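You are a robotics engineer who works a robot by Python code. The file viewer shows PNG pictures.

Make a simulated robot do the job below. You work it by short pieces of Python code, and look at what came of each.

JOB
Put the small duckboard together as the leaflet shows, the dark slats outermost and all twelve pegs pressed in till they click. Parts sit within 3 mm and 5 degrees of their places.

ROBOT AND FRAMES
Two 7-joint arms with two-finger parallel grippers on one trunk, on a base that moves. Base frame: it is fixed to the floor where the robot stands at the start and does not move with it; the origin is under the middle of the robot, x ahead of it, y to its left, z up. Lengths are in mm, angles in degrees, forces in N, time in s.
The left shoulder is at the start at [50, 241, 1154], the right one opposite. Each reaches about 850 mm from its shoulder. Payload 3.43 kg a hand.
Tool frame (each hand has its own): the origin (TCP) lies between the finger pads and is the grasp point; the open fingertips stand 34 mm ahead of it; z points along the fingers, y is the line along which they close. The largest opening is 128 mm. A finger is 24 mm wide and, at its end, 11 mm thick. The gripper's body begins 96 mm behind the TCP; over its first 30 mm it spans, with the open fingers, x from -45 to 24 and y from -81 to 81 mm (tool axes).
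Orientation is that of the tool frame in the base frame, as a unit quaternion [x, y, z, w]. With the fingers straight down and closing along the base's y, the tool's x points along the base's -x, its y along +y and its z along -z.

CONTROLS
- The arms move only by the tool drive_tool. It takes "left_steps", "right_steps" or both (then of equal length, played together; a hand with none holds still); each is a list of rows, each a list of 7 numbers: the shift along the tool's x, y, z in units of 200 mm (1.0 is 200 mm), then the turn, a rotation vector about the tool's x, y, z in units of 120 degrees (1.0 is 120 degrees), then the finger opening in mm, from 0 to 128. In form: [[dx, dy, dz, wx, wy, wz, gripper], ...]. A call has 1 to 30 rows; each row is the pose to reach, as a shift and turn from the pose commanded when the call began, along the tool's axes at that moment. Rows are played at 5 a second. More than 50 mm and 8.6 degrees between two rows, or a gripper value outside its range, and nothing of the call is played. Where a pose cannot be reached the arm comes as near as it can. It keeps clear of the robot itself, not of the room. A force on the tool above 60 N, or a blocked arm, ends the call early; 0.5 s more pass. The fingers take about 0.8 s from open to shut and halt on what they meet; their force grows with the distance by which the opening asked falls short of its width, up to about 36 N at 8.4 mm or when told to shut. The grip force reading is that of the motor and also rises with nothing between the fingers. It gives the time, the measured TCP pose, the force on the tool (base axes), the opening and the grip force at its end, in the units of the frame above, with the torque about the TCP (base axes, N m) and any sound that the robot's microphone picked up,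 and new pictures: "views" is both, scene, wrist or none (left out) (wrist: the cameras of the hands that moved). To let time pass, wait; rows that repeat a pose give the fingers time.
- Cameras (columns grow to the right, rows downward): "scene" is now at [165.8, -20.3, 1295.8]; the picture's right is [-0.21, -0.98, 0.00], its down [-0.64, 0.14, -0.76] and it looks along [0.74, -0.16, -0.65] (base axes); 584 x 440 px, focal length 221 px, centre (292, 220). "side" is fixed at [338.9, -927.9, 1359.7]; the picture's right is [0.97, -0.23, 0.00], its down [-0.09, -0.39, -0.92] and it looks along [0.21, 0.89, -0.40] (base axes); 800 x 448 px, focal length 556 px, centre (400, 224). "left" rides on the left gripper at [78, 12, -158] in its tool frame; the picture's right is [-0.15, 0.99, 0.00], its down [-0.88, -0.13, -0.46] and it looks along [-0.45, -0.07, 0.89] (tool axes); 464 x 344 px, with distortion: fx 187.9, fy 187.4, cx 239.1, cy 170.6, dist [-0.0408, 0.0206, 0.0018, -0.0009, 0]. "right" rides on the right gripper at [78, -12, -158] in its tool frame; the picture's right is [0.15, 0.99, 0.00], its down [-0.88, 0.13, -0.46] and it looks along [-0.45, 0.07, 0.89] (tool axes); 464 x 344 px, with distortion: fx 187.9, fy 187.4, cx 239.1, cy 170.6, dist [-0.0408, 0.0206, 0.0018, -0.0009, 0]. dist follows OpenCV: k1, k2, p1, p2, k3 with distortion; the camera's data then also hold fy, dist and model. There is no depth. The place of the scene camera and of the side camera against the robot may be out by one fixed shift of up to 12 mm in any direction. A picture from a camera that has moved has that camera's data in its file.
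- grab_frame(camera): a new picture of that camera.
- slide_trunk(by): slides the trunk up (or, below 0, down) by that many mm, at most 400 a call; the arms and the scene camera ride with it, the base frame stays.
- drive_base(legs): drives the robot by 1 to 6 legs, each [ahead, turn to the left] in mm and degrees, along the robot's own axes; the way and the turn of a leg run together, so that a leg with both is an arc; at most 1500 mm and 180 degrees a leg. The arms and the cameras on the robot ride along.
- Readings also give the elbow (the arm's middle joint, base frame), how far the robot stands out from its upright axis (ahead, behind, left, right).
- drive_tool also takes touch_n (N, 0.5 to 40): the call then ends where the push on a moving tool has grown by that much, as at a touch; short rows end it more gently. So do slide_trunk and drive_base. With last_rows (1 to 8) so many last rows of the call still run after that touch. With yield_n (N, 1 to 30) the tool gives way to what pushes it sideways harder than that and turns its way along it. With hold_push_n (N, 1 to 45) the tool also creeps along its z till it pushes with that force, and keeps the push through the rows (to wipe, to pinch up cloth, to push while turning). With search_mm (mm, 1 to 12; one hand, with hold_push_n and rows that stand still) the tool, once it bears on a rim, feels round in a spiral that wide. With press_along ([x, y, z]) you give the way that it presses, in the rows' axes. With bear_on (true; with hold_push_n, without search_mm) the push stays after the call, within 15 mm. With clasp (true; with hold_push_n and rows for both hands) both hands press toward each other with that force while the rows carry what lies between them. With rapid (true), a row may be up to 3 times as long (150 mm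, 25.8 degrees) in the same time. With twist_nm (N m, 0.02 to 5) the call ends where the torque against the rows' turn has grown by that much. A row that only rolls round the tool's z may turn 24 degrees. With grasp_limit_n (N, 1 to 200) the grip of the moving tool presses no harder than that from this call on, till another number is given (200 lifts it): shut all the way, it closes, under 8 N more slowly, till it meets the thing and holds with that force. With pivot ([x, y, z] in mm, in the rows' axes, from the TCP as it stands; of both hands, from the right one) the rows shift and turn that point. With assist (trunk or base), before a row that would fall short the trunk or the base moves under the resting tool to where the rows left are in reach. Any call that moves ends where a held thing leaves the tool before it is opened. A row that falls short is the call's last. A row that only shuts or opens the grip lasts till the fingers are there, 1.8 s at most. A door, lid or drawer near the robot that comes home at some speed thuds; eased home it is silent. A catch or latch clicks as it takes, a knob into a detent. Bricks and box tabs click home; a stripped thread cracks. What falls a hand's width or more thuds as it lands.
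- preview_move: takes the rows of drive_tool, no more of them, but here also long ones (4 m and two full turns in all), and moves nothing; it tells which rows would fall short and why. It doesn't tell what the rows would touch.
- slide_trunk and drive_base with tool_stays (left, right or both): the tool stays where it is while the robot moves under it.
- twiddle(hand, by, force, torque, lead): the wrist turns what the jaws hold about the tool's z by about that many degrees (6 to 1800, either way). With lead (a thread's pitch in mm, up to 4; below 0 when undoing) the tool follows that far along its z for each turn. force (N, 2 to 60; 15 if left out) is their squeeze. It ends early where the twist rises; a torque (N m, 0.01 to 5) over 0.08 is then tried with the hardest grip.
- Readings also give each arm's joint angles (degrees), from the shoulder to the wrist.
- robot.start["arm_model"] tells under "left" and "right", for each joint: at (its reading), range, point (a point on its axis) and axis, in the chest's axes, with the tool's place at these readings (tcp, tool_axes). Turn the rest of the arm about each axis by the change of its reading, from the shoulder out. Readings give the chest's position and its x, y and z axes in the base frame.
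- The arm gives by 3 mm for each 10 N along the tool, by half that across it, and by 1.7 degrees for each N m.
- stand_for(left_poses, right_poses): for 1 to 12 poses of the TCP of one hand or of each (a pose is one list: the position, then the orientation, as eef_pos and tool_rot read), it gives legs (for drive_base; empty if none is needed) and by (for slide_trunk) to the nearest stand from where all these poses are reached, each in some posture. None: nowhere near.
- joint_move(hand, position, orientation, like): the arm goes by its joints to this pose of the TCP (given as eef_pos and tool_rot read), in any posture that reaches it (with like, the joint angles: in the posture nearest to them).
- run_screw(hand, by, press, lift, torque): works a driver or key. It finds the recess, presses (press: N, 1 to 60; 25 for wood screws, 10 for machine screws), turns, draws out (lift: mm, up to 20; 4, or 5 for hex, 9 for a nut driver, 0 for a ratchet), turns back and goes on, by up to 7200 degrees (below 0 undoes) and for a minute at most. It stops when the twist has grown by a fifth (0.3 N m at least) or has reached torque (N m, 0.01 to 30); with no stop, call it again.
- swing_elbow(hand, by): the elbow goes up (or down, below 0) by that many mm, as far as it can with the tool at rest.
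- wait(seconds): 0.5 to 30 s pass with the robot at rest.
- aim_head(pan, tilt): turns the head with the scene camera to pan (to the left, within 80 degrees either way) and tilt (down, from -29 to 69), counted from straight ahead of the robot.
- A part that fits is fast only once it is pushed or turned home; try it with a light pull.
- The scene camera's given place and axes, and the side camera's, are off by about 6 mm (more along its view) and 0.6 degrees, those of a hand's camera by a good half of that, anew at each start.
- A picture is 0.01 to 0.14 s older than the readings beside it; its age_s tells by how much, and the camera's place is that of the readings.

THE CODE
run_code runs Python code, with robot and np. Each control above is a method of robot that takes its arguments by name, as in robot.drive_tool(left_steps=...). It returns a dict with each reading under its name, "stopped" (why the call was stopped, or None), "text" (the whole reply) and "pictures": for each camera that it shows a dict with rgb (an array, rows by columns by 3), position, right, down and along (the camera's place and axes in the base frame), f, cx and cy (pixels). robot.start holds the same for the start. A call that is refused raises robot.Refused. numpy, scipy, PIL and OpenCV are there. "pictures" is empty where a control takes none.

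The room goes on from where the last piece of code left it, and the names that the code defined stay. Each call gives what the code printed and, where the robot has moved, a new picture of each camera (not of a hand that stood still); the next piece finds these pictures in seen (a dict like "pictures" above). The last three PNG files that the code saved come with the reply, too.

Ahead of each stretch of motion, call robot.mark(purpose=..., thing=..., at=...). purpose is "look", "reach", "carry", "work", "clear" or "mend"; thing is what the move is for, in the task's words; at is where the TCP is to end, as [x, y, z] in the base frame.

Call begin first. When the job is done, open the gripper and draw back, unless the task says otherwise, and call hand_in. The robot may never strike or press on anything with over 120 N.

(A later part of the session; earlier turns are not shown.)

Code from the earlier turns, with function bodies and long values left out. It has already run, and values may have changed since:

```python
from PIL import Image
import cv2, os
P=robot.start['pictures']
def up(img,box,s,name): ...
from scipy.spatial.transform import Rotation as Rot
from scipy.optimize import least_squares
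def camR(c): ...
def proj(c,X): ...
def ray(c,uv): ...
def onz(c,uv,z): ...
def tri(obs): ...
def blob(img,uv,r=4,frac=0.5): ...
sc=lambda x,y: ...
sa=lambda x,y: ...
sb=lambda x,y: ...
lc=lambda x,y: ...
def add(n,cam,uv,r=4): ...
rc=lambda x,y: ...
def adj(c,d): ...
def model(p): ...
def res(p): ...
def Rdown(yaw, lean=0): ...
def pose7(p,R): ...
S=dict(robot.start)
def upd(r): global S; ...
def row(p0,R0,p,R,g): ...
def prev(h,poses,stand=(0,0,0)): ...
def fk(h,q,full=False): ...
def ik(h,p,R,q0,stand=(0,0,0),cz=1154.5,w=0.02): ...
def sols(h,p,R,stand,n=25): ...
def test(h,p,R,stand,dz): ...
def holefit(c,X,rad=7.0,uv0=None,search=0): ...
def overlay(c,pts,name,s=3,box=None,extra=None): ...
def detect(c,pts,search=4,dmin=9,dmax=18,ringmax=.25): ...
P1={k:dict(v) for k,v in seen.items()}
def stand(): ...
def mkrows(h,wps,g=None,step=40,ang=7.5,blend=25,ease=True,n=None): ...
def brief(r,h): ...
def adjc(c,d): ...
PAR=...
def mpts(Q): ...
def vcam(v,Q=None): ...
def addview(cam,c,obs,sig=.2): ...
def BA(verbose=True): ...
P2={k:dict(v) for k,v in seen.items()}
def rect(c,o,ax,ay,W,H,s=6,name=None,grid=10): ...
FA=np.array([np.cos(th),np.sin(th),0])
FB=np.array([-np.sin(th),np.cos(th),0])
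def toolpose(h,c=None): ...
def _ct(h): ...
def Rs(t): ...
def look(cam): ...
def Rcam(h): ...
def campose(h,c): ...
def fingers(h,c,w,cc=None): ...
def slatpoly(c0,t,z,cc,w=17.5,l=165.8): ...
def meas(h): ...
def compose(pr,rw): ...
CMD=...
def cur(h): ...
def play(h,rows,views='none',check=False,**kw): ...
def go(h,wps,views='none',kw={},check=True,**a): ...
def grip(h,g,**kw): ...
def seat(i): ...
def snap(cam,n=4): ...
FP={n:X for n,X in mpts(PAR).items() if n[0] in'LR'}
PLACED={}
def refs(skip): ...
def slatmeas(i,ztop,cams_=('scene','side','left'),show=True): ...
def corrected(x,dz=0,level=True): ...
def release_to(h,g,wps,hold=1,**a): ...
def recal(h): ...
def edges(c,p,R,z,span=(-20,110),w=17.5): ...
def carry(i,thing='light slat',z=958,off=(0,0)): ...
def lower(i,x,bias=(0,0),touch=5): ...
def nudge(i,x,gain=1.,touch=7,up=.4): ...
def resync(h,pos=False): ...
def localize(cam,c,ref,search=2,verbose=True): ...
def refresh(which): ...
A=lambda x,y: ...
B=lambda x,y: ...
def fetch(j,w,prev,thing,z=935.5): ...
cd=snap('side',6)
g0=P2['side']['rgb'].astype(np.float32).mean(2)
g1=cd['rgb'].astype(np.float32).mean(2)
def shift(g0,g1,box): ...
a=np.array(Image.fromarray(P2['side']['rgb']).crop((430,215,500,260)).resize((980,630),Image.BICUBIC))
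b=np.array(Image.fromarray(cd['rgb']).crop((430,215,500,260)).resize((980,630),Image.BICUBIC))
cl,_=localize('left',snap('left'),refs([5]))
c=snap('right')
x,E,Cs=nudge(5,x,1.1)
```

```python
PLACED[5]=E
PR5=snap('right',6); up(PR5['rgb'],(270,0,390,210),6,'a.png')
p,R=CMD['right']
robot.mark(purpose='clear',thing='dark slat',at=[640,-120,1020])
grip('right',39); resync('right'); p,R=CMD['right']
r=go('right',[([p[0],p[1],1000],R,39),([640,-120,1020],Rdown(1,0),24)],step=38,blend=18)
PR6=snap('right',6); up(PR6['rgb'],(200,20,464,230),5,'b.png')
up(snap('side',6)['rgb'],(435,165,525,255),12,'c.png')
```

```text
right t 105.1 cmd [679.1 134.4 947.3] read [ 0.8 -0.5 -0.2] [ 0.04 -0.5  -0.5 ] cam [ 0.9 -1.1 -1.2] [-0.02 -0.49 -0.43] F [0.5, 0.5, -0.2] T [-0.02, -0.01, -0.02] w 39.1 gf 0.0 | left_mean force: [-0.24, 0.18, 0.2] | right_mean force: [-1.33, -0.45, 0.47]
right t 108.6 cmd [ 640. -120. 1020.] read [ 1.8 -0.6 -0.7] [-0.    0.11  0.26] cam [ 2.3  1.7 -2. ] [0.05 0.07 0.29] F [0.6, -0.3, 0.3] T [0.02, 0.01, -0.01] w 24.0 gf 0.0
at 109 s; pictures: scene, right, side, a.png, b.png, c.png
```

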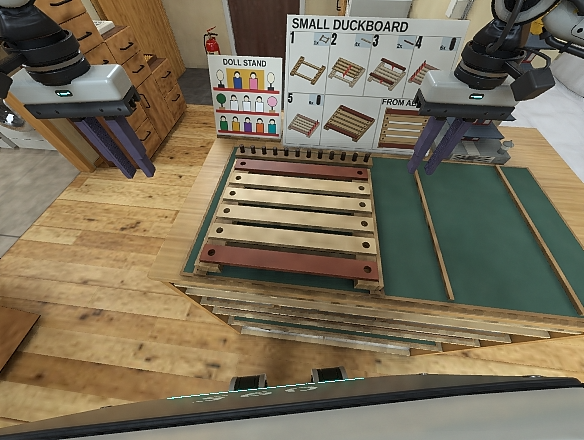

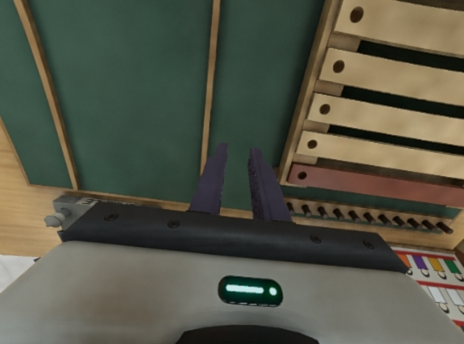

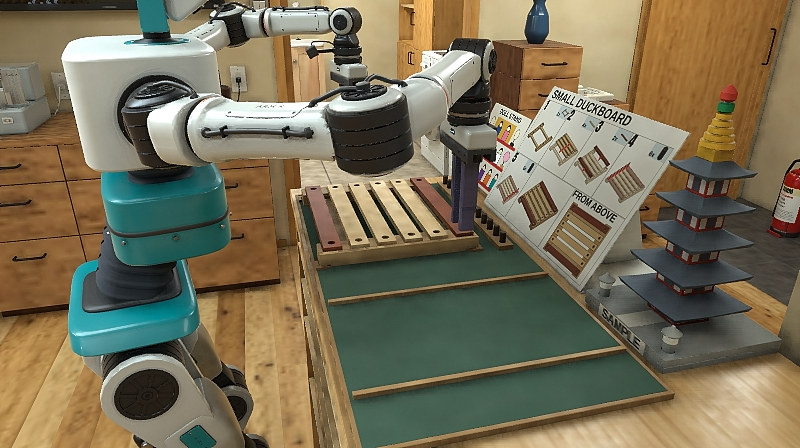

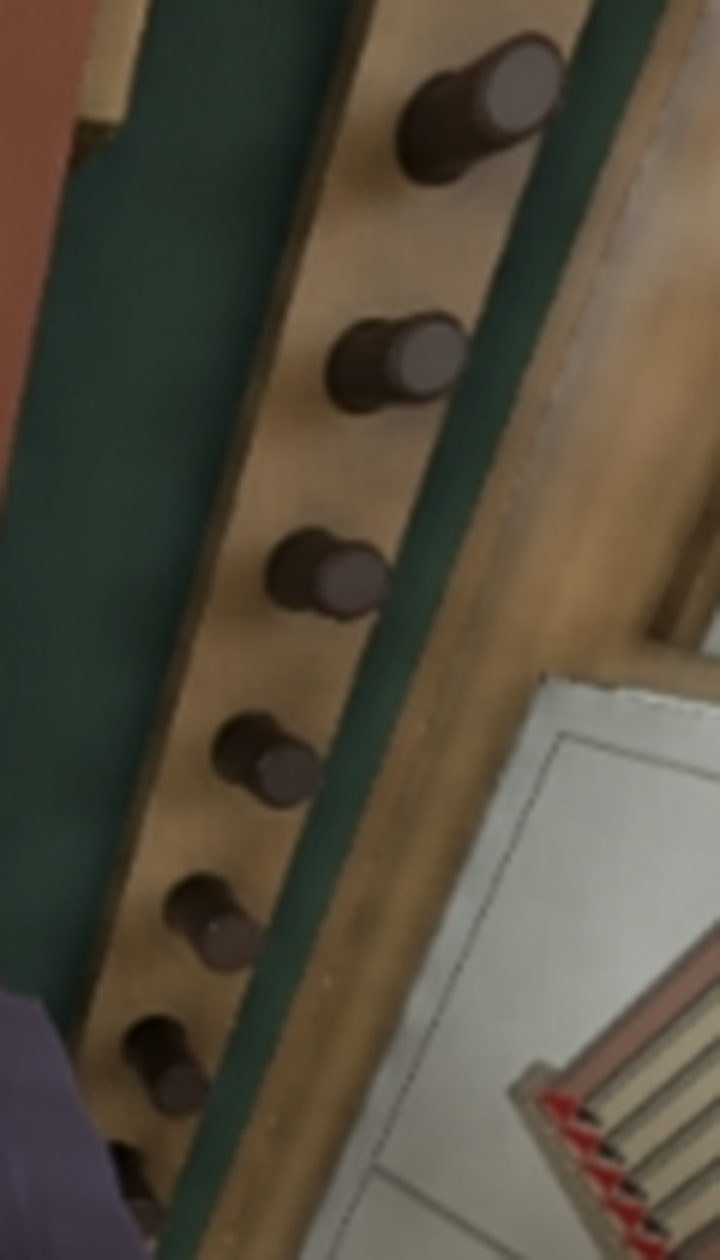

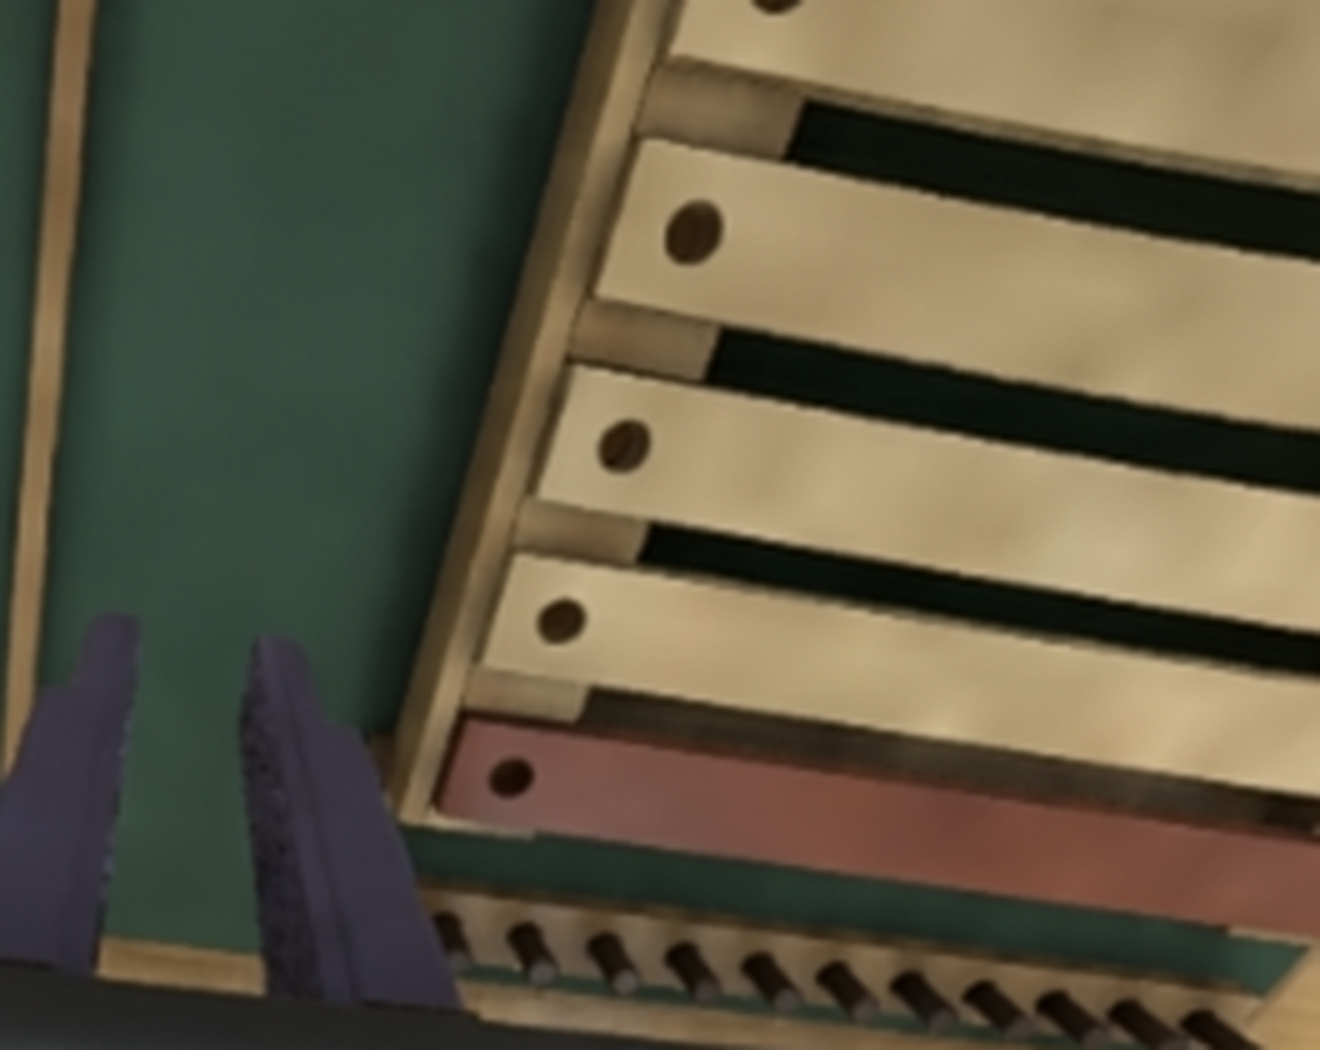

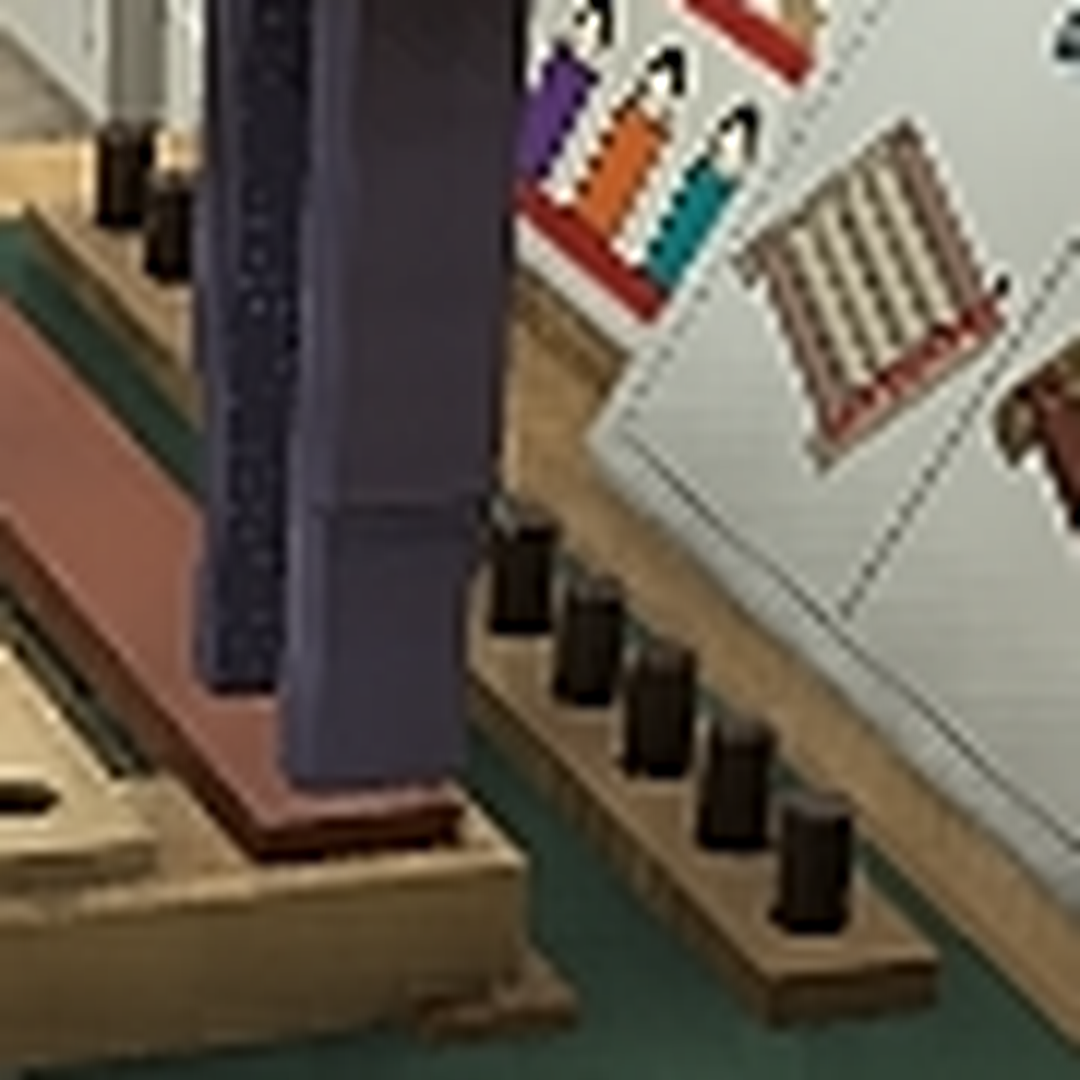

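```python
refresh(range(6)); refresh(range(6))
cs,_=localize('scene',snap('scene',6),refs([])); cd=adjc(P['side'],PAR['c_side']); c6,_=localize('right',PR6,refs([]),search=3); c5,_=localize('right',PR5,refs([]),search=3); cl,_=localize('left',snap('left',6),refs([]))
up(cs['rgb'],(230,138,380,172),10,'a.png'); up(cl['rgb'],(0,200,200,245),8,'b.png'); up(P['side']['rgb'],(435,165,525,255),12,'c.png')
```

```text
scene 8 med 0.09 [] [-0.54  2.22 -1.2  -0.17 -0.02 -0.02]
   left 5 med 0.05 [] [ 0.43 -0.77  0.27 -0.04 -0.06 -0.02]
slat: across L,R -0.34 0.23  along 0.32  top over seat L,R 12.17 12.10 sd [0.11 0.35 0.12 0.23 0.29] res [-0.3  0.2 -2.1 -0.7  0.2  0.4  0.8 -3.7 -2.2  1.2  0.1  0. ] ['Lscene', 'Lside', 'Lleft', 'Rscene', 'Rside']
   scene 8 med 0.10 [] [-0.23  0.83 -1.25 -0.04  0.01  0.01]
   left 5 med 0.03 [] [ 0.39 -0.95  0.29 -0.02 -0.06 -0.01]
slat: across L,R -0.11 0.28  along -0.36  top over seat L,R 12.21 12.07 sd [0.13 0.19 0.13 0.25 0.23] res [ 0.6  0.2 -1.3 -0.2 -0.2  0.3 -0.6 -0.6 -0.5  0.1  0.1  0. ] ['Lscene', 'Lside', 'Lleft', 'Rscene', 'Rside']
   scene 8 med 0.08 [] [-0.41  0.86 -1.08 -0.05 -0.01  0.03]
   left 5 med 0.03 [] [ 0.45 -0.56  0.32 -0.07 -0.05 -0.03]
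slat: across L,R 0.02 0.48  along -0.61  top over seat L,R 12.17 11.83 sd [0.18 0.2  0.13 0.27 0.23] res [-0.   0.8 -1.6  0.4 -0.4  0.9 -0.5 -0.4 -0.4  0.1  0.1 -0.1] ['Lscene', 'Lside', 'Lleft', 'Rscene', 'Rside']
   scene 8 med 0.06 [] [-0.56  0.92 -1.07 -0.05 -0.02  0.06]
   left 5 med 0.03 [] [ 0.46 -0.43  0.34 -0.08 -0.05 -0.05]
slat: across L,R -0.10 0.59  along 0.21  top over seat L,R 12.14 11.97 sd [0.2  0.21 0.14 0.28 0.23] res [-0.1 -0.2 -1.   0.   0.3  0.2  0.6  0.6  0.4 -0.2  0.  -0. ] ['Lscene', 'Lside', 'Lleft', 'Rscene', 'Rside']
   scene 8 med 0.06 [] [-0.29  0.47 -1.05  0.01  0.01  0.06]
   left 5 med 0.03 [] [ 0.5  -0.4   0.28 -0.08 -0.05 -0.04]
slat: across L,R -0.62 -0.41  along -0.55  top over seat L,R 11.95 12.16 sd [0.26 0.22 0.15 0.31 0.23] res [ 0.7 -1.1 -0.5 -0.6  0.6 -0.7  0.3  0.1  0.1  0.  -0.   0.1] ['Lscene', 'Lside', 'Lleft', 'Rscene', 'Rside']
   scene 10 med 0.05 [] [-0.31  0.65 -1.06 -0.02  0.    0.05]
   left 5 med 0.04 [] [ 0.47 -0.43  0.31 -0.09 -0.06 -0.03]
slat: across L,R 0.31 0.86  along 0.33  top over seat L,R 12.08 11.65 sd [0.32 1.21 0.2  0.33 1.08] res [ 0.9 -0.6 -1.3 -0.2  0.4 -0.1  0.  -0.   0.  -0.1] ['Lscene', 'Lside', 'Lleft', 'Rscene']
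   scene 8 med 0.06 [] [-0.24  0.61 -0.98 -0.02  0.01  0.03]
   left 5 med 0.05 [] [ 0.41 -0.42  0.33 -0.11 -0.07  0.  ]
slat: across L,R -0.19 0.43  along 0.22  top over seat L,R 12.31 12.23 sd [0.12 0.22 0.12 0.24 0.25] res [-0.6  0.9 -1.9 -0.9 -0.1  0.8  0.6 -1.6 -1.3  0.8  0.1  0.1] ['Lscene', 'Lside', 'Lleft', 'Rscene', 'Rside']
   scene 8 med 0.07 [] [ 0.02  0.19 -1.12  0.03  0.03  0.04]
   left 5 med 0.02 [] [ 0.29 -0.47  0.48 -0.11 -0.08  0.02]
slat: across L,R 0.04 0.38  along -0.43  top over seat L,R 12.26 12.16 sd [0.13 0.18 0.13 0.25 0.22] res [ 0.6  0.  -1.  -0.3 -0.   0.1 -0.5  0.  -0.  -0.1  0.1  0.1] ['Lscene', 'Lside', 'Lleft', 'Rscene', 'Rside']
   scene 8 med 0.05 [] [-0.01  0.31 -0.95  0.01  0.03  0.04]
   left 5 med 0.02 [] [ 0.28 -0.55  0.47 -0.1  -0.08  0.02]
slat: across L,R 0.09 0.52  along -0.63  top over seat L,R 12.18 11.86 sd [0.17 0.19 0.13 0.27 0.22] res [-0.2  0.7 -1.4  0.4 -0.3  0.9 -0.3 -0.1 -0.1 -0.   0.1 -0. ] ['Lscene', 'Lside', 'Lleft', 'Rscene', 'Rside']
   scene 8 med 0.05 [] [-0.17  0.29 -0.94  0.01  0.01  0.06]
   left 5 med 0.03 [] [ 0.32 -0.34  0.48 -0.12 -0.07  0.01]
slat: across L,R 0.01 0.60  along 0.20  top over seat L,R 12.05 11.98 sd [0.2  0.21 0.14 0.28 0.23] res [-0.3 -0.2 -0.8  0.2  0.3  0.2  0.7  0.6  0.5 -0.2  0.  -0. ] ['Lscene', 'Lside', 'Lleft', 'Rscene', 'Rside']
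   scene 8 med 0.06 [] [-0.02  0.07 -0.98  0.05  0.03  0.06]
   left 5 med 0.03 [] [ 0.38 -0.29  0.4  -0.12 -0.07  0.01]
slat: across L,R -0.51 -0.40  along -0.54  top over seat L,R 11.85 12.17 sd [0.25 0.22 0.15 0.31 0.23] res [ 0.5 -1.  -0.3 -0.5  0.5 -0.6  0.3  0.1  0.1 -0.  -0.1  0.1] ['Lscene', 'Lside', 'Lleft', 'Rscene', 'Rside']
   scene 10 med 0.06 [] [-0.01  0.24 -0.99  0.02  0.03  0.05]
   left 5 med 0.03 [] [ 0.35 -0.33  0.42 -0.12 -0.08  0.02]
slat: across L,R 0.42 0.74  along 0.38  top over seat L,R 11.95 11.75 sd [0.31 1.2  0.19 0.32 1.08] res [ 0.7 -0.5 -1.1 -0.1  0.4 -0.1  0.  -0.  -0.  -0.1] ['Lscene', 'Lside', 'Lleft', 'Rscene']
   scene 12 med 0.06 [] [-0.04  0.33 -0.97  0.01  0.03  0.04]
   right 4 med 0.07 [] [-0.99 -0.02  0.08  0.06  0.06  0.08]
   right 2 med 2.64 [('R0', 1.5), ('R1', 3.8)] [-0.18  0.71 -0.17  0.07 -0.02 -0.03]
   left 6 med 0.03 [] [ 0.34 -0.36  0.43 -0.13 -0.08  0.03]
at 109 s; pictures: a.png, b.png, c.png
```

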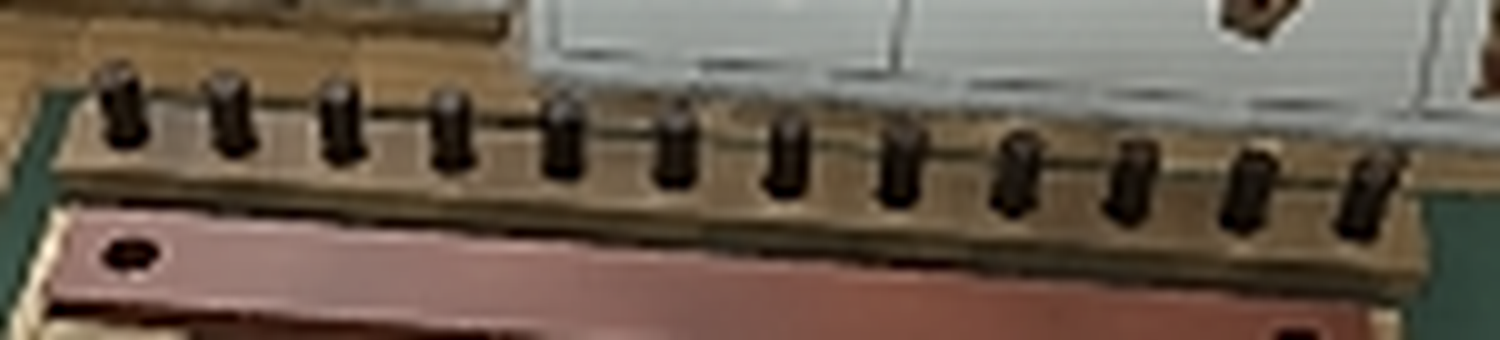

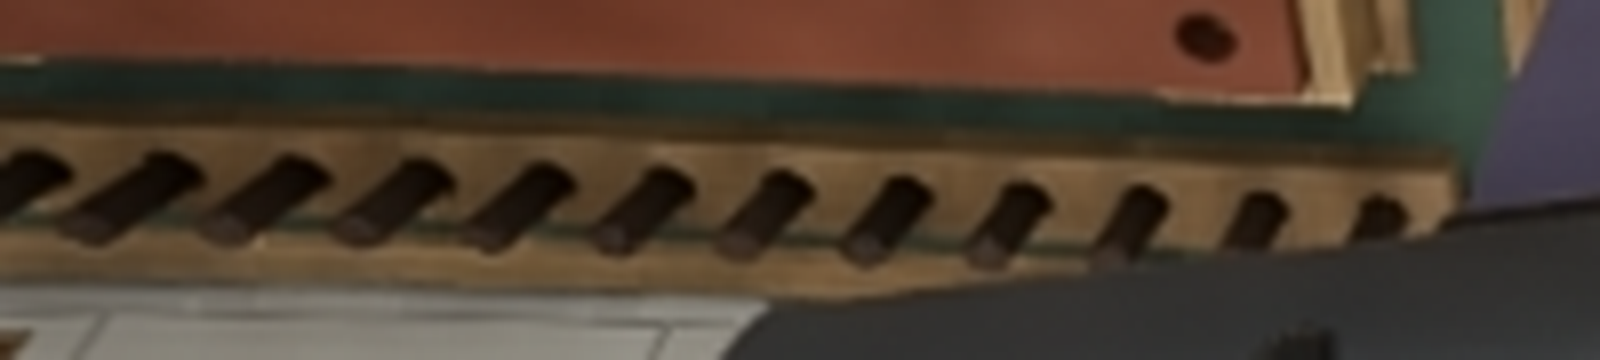

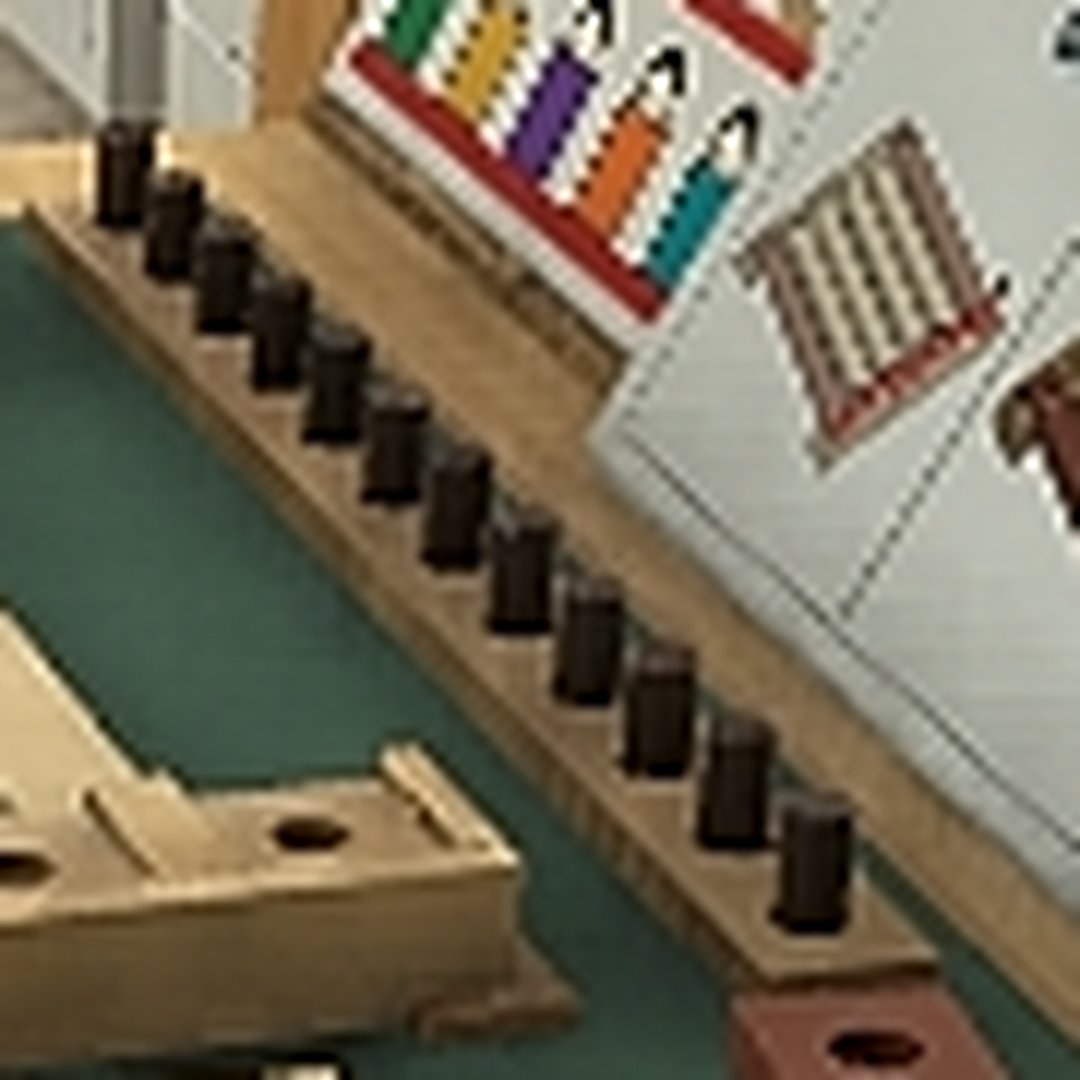

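```python
c5=adjc(PR5,PAR['c_right'])
ob=[]
for i,p_ in {0:(118,72),1:(226,80),2:(339,88),3:(450,97),4:(563,106),5:(677,114),6:(790,123),7:(905,132),8:(1022,141),9:(1138,150),10:(1257,158),11:(1377,167)}.items(): ob.append((i,cs,(230+p_[0]/10,138+p_[1]/10),.5))
for i,p_ in {3:(988,253),4:(863,248),5:(741,245),6:(614,239),7:(485,236),8:(353,230),9:(223,228),10:(86,228)}.items(): ob.append((i,cl,(p_[0]/8,200+p_[1]/8),.4))
for i,p_ in {0:(130,128),5:(398,398),7:(523,520),8:(593,587),9:(662,654),10:(740,728),11:(817,803)}.items(): ob.append((i,cd,(435+p_[0]/12,165+p_[1]/12),.4))
for i,p_ in {1:(521,84),2:(428,356),3:(353,579),4:(287,772),5:(228,943),6:(180,1088)}.items(): ob.append((i,c5,(270+p_[0]/6,p_[1]/6),1.))
for i,p_ in {10:(543,970),9:(624,978),8:(706,987),7:(787,997),6:(862,1005)}.items(): ob.append((i,c6,(200+p_[0]/5,20+p_[1]/5),.4))
def pegp(v,i): return np.array([v[0],v[1],v[2]])+(5.5-i)*v[3]*np.array([-np.sin(v[4]),np.cos(v[4]),0])
s_=least_squares(lambda v:np.concatenate([(proj(c,pegp(v,i))[0]-uv)/sg for i,c,uv,sg in ob]),[753,134,920,31,.017],loss='soft_l1'); PG=s_.x; print(PG,np.degrees(PG[4])); print(s_.fun.reshape(-1,2).round(1).tolist())
for i in range(12): print(i,pegp(PG,i))
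# height of the rack's top and of the tray floor
b=pegp(PG,11)
for dz in(18,20,22): print(dz,(proj(cd,b-[0,0,dz])[0]-[435,165])*12)
X=tri([(cd,(435+935/12,165+960/12)),(cs,(230+1428/10,138+212/10))]); print('rack corner',X)
for dz in(6,8,10): print(dz,(proj(cd,onz(cd,(435+935/12,165+960/12),b[2]-20)[0]-[0,0,dz])[0]-[435,165])*12)
st,cz=stand(); print(st,cz)
for i,l in [(0,17),(1,20),(3,20),(5,22)]:
    R=Rdown(1,l); tip=pegp(PG,i)-[0,0,9]; p_=tip-R[:,2]*34
    for nm,pp in(('peg',p_),('up',p_+[0,0,50]),('hole',p_-pegp(PG,i)+FP[f'L{i}']+[0,0,26])):
        q,e,el=ik('left',pp,R,S['left_joint angles'],st,cz); print(i,nm,q.round(),round(e,1))
```

```text
[753.72 134.73 920.46  30.84   0.02] 1.0386217503213422
[[0.2, 0.7], [0.6, 0.7], [0.1, 0.7], [0.1, 0.6], [-0.0, 0.4], [-0.3, 0.5], [-0.1, 0.3], [-0.2, 0.2], [-0.6, 0.1], [-0.5, 0.0], [-1.0, 0.2], [-1.4, 0.1], [-1.7, 1.2], [-1.2, 1.2], [-1.8, 0.7], [-1.1, 1.3], [-0.2, 1.0], [0.9, 1.8], [0.3, 1.7], [0.5, 1.1], [-0.8, 0.8], [-0.2, -0.6], [-0.0, -0.6], [-0.5, -0.9], [-0.2, -0.5], [-0.9, -0.9], [-0.7, -0.7], [0.0, -0.8], [0.3, -1.3], [0.4, -1.0], [0.6, -0.8], [1.0, -1.2], [0.7, -0.7], [-40.1, -3.9], [-38.5, -2.9], [-38.1, -2.4], [-38.1, -2.6], [-35.9, -1.8]]
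0 [750.65 304.33 920.46]
1 [751.21 273.5  920.46]
2 [751.77 242.66 920.46]
3 [752.32 211.82 920.46]
4 [752.88 180.99 920.46]
5 [753.44 150.15 920.46]
6 [754.   119.31 920.46]
7 [754.56  88.47 920.46]
8 [755.12  57.64 920.46]
9 [755.68  26.8  920.46]
10 [756.24  -4.04 920.46]
11 [756.8  -34.87 920.46]
18 [804.98 901.51]
20 [804.03 912.76]
22 [803.09 923.99]
rack corner (array([768.69, -56.97, 899.89]), [array([-0.5,  0.6]), array([ 0.1, -0.5])])
6 [931.83 994.04]
8 [ 930.77 1005.35]
10 [ 929.72 1016.65]
(108.1, 76.7, np.float64(12.450505120952615)) 1183.7
0 peg [  94.   10. -104.   51.   93.  -68.   31.] 0.0
0 up [  99.   10. -102.   51.   95.  -73.   29.] 0.0
0 hole [ 101.   44. -100.  140.   76.  -81.   87.] 0.0
1 peg [  95.    9. -104.   56.   90.  -65.   38.] 0.0
1 up [  99.    9. -102.   56.   92.  -70.   36.] 0.0
1 hole [ 100.   42. -101.  133.   73.  -78.   82.] 0.0
3 peg [  95.    1. -105.   52.   90.  -66.   42.] 0.0
3 up [  99.    1. -103.   51.   93.  -70.   40.] 0.0
3 hole [ 100.   34. -102.  110.   77.  -73.   68.] 0.0
5 peg [  94.   -8. -105.   48.   89.  -65.   47.] 0.0
5 up [  99.   -7. -103.   47.   92.  -69.   45.] 0.0
5 hole [  99.   24. -103.   87.   81.  -67.   55.] 0.0
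at 109 s; pictures: none, as the robot has not moved
```

```python
def fingpts(h,c,w,d):
    p_,R_=campose(h,c); cc=adjc(c,d)
    return proj(cc,p_+np.array([[12,-w/2,34],[12,w/2,34],[-12,-w/2,34],[-12,w/2,34]])@R_.T)
def tile(c,uv,r_=14,s=14,marks=None):
    x0,y0=int(uv[0])-r_,int(uv[1])-r_
    im=np.array(Image.fromarray(c['rgb']).crop((x0,y0,x0+2*r_,y0+2*r_)).resize((2*r_*s,2*r_*s),Image.BICUBIC))
    for L in marks or []:
        cv2.polylines(im,[((np.array(L)-[x0,y0])*s).round().astype(np.int32)],False,(255,0,255),1,cv2.LINE_AA)
    return im
def fingtiles(h,items,d):
    rows=[]
    for c,w in items:
        U=fingpts(h,c,w,d); M=fingers(h,c,w,adjc(c,d)); im=np.clip(c['rgb']*1.5,0,255).astype(np.uint8); c2=dict(c,rgb=im)
        rows.append(np.vstack([tile(c2,(U[k]+U[k+2])/2,18,11,M) for k in(0,1)]))
    return np.hstack(rows)
PL1=snap('left',6)
Image.fromarray(fingtiles('left',[(P1['left'],128),(PL1,26)],PAR['c_left']+[-1.7,-.3,0,0,0,0])).save('a.png')
Image.fromarray(fingtiles('right',[(P1['right'],128),(PR6,24)],PAR['c_right'])).save('b.png')
```

```text
at 109 s; pictures: a.png, b.png
```

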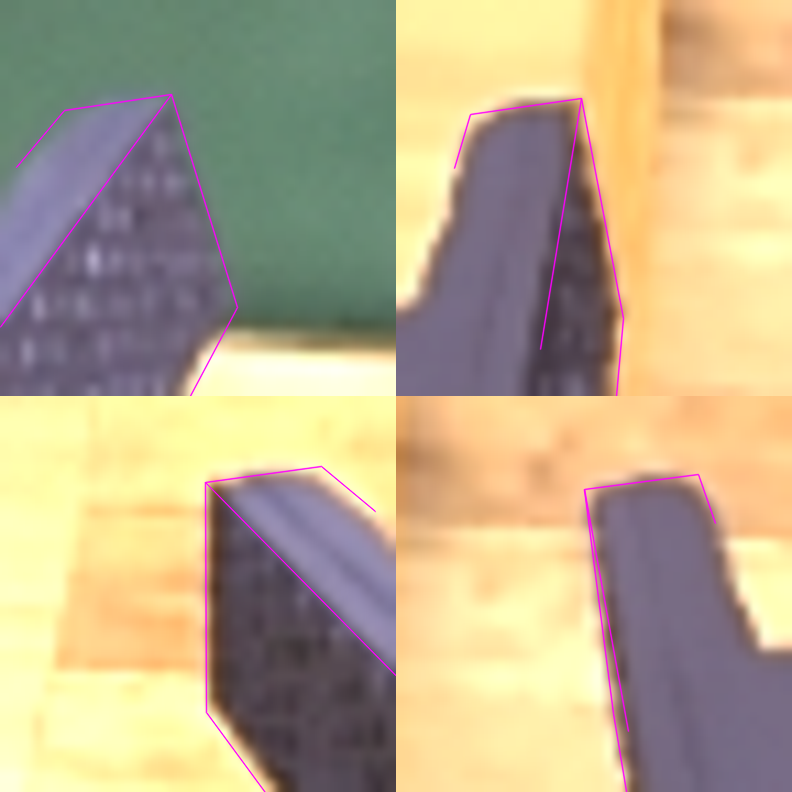

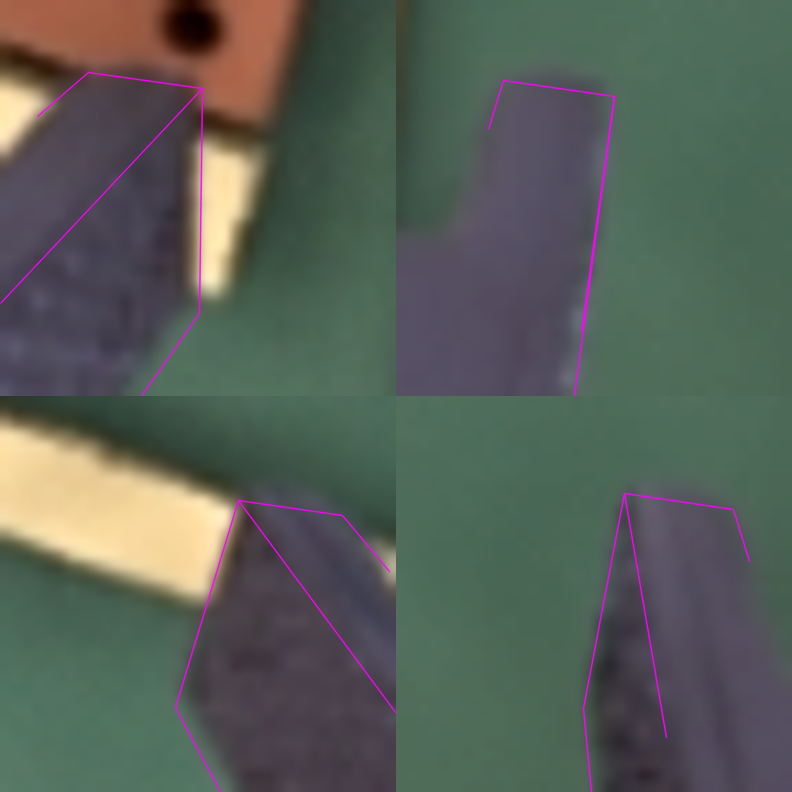

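```python
DF={'left':PAR['c_left']+[-1.7,-.4,0,0,0,0],'right':PAR['c_right']+[0,.9,0,0,0,0]}
def truetcp(h,c,cl):
    p_,R_=campose(h,c); cf=adjc(c,DF[h]); T=camR(cl).T@camR(cf)
    return cl['position']+T@(p_-cf['position']),T@R_
GOFF=np.array([3,0,34.])
def pickpose(i,l,depth=9):
    R=Rdown(1,l); return pegp(PG,i)-[0,0,depth]-R@GOFF,R
DONE=set()
def refs2(skip=()):
    return {f'{e}{i}':(PLACED[i][e],7.) for i in range(6) for e in'LR' if f'{e}{i}' not in DONE and f'{e}{i}' not in skip}
def circ(c,X,r,n=24): return proj(c,[np.array(X)+r*np.array([np.cos(a),np.sin(a),0]) for a in np.linspace(0,2*np.pi,n)])
p,R=pickpose(0,18); print(p)
robot.mark(purpose='reach',thing='peg',at=list(p))
c_,_=look('left'); CMD['left']=((campose('left',c_)[0]+meas('left')[0])/2,Rot.from_matrix([campose('left',c_)[1],meas('left')[1]]).mean().as_matrix())
r=go('left',[(p+[-10,5,60],R,21),(p+[0,0,20],R,21)],step=36,blend=25)
c=snap('left'); cl,o=localize('left',c,refs2(),search=3); pt,Rt=truetcp('left',c,cl); print('tcp by camera',pt,pt-(p+[0,0,20]),Rot.from_matrix(Rt@R.T).as_rotvec()*57.3)
ex=[circ(cl,pegp(PG,i),4.8) for i in range(6)]+[circ(cl,pegp(PG,i)-[0,0,21],7) for i in range(6)]
overlay(c,o,'a.png',7,(140,60,310,220),ex+fingers('left',c,21,adjc(c,DF['left'])))
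```

```text
[742.99 304.39 944.72]
left t 111.1 cmd [743.  304.4 964.7] read [-0.1 -1.1 -0.2] [-0.1  -0.06  0.14] cam [-1.6  1.3 -1.3] [ 0.   -0.05  0.11] F [-0.1, 0.1, -0.2] T [-0.02, 0.01, -0.01] w 20.8 gf 0.0
   left 1 med 0.00 [] [-0.17  0.05 -0.01  0.    0.01  0.  ]
tcp by camera [741.92 307.13 963.81] [-1.07  2.75 -0.91] [-0.01 -0.06  0.1 ]
at 111 s; pictures: scene, left, side, a.png
```

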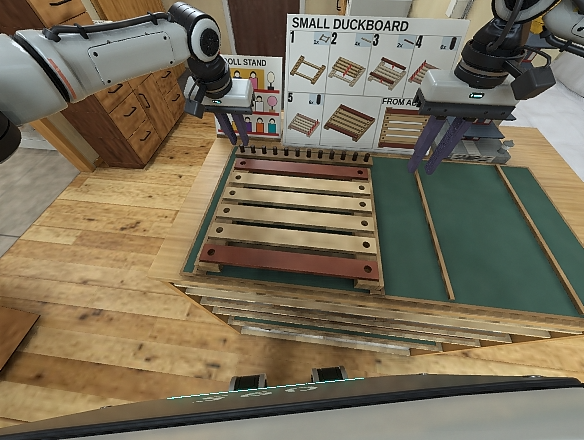

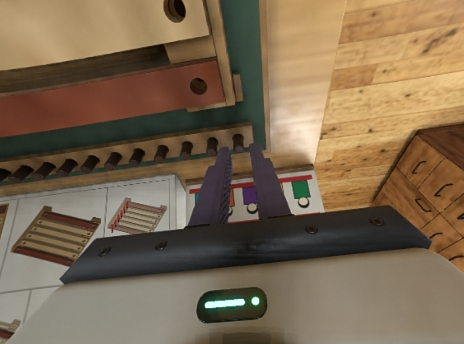

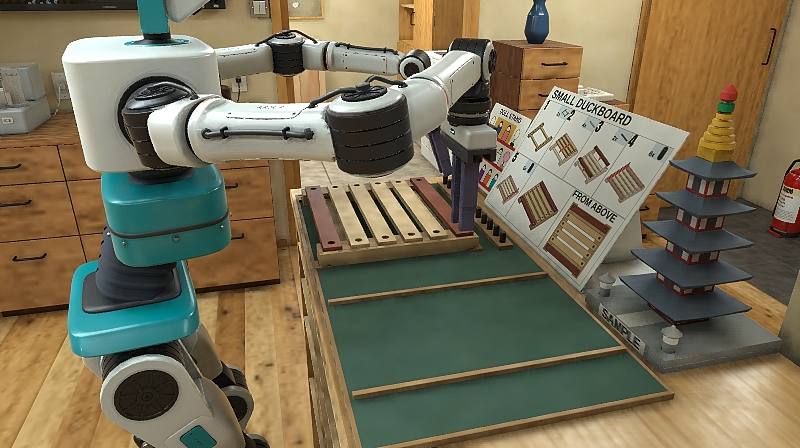

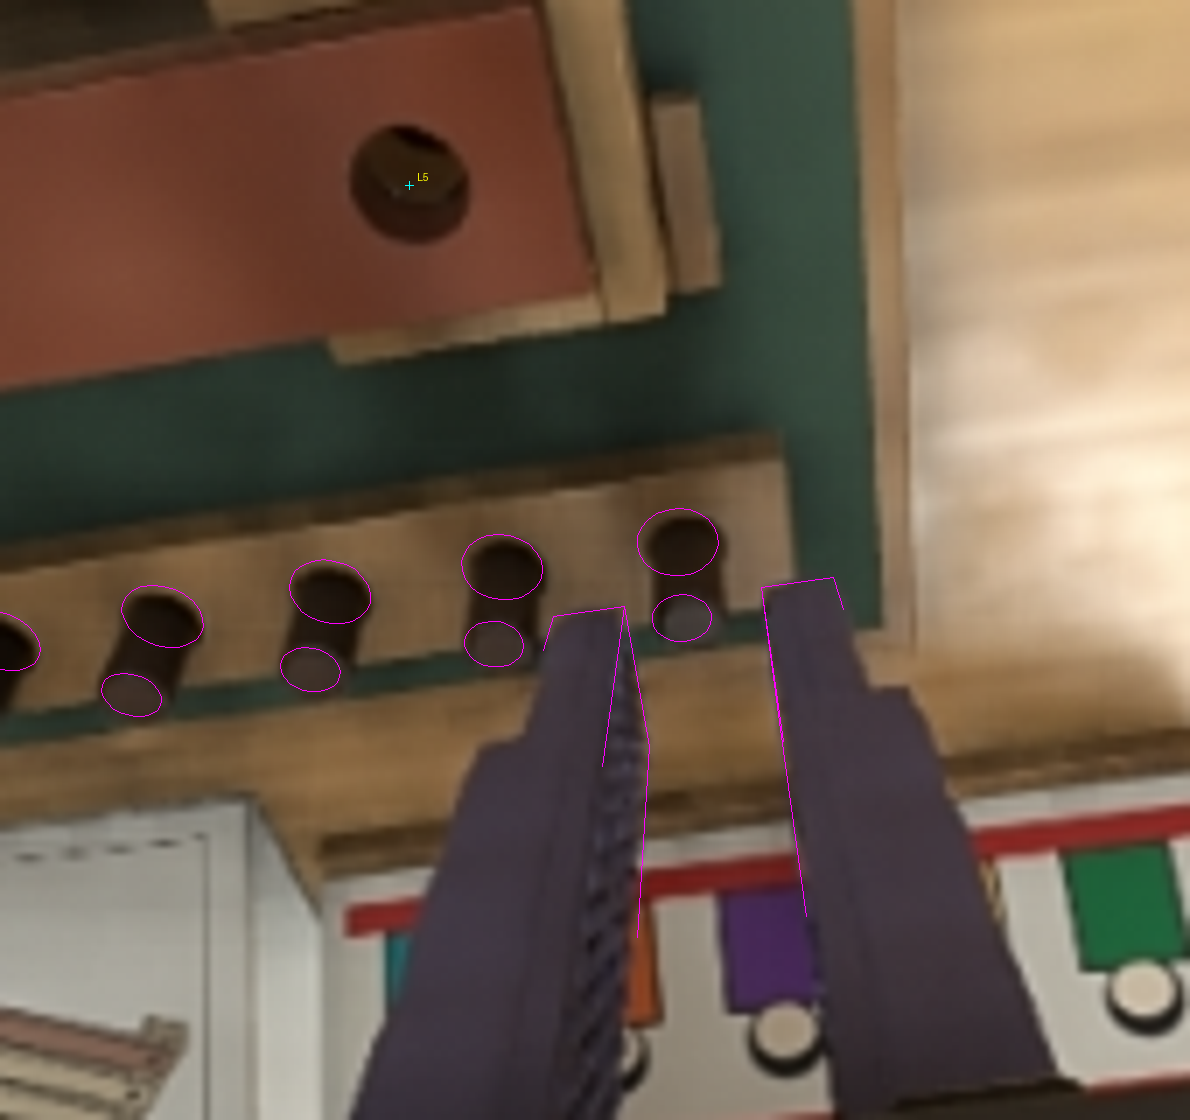

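```python
PG[1]+=0.6
BIAS={'left':np.array([-1.0,2.0,-.9]),'right':np.zeros(3)}   # true tcp minus commanded
def take(h,i,l,w=21,depth=9):
    p,R=pickpose(i,l,depth); p=p-BIAS[h]; p0,R0=CMD[h]; n=max(2,int(np.ceil((p0[2]-p[2])/5)))
    rows=[row(p0,R0,[p[0],p[1],p0[2]+(p[2]-p0[2])*(k+1)/n],R,w) for k in range(n)]
    r=play(h,rows,touch_n=6)
    if r['stopped']: return None
    return grip(h,0)
LPEG=30.
def holepose(n,R,tipz,depth=9):
    H=(PLACED[int(n[1])][n[0]]+FP[n])/2; H[2]=924.3
    return H+[0,0,tipz+LPEG-depth]-R@GOFF
def tohole(h,n,tipz=6,depth=9):
    p0,R=CMD[h]; p=holepose(n,R,tipz,depth)-BIAS[h]
    robot.mark(purpose='carry',thing='peg',at=list(p-[0,0,22]))
    top=p[2]+14
    rows=mkrows(h,[([p0[0],p0[1],top],R,0),([p[0],p[1],top],R,0),(p+[0,0,2],R,0)],step=36,blend=12)+[row(p0,R,p,R,0)]
    return play(h,rows,check=True)
r=take('left',0,18)
if r:
    c=snap('left'); up(c['rgb'],(190,100,290,200),8,'b.png')
    if 8<r['left_width']<13:
        tohole('left','L0')
        c=snap('left'); up(c['rgb'],(190,90,290,190),9,'a.png'); up(snap('side')['rgb'],(280,150,350,210),12,'c.png')
```

```text
left t 112.4 cmd [744.  303.  945.6] read [ 1.3 -0.9  0.6] [-0.1  -0.19  0.15] cam [-1.5  1.9  0.5] [ 0.02 -0.1   0.17] F [0.3, 0.2, 0.5] T [-0.03, -0.01, -0.05] w 20.8 gf 0.2
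left t 113.1 cmd [744.  303.  945.6] read [ 1.3 -1.   0.8] [-0.1  -0.19  0.15] cam [-1.6  1.8  0.6] [ 0.02 -0.12  0.17] F [0.1, -0.4, 0.0] T [0.03, -0.02, 0.01] w 10.6 gf 35.8 | left_mean force: [0.06, 0.01, 0.18] | right_mean force: [0.09, -0.27, 0.33]
left t 116.3 cmd [418.3 274.  985.5] read [-2.9  0.  -1.4] [ 0.13 -0.06  0.18] cam [-3.4  1.  -1.7] [-0.07  0.01  0.19] F [0.1, -2.0, -0.3] T [-0.02, 0.0, 0.0] w 10.6 gf 36.6
at 116 s; pictures: scene, left, side, b.png, a.png, c.png
```

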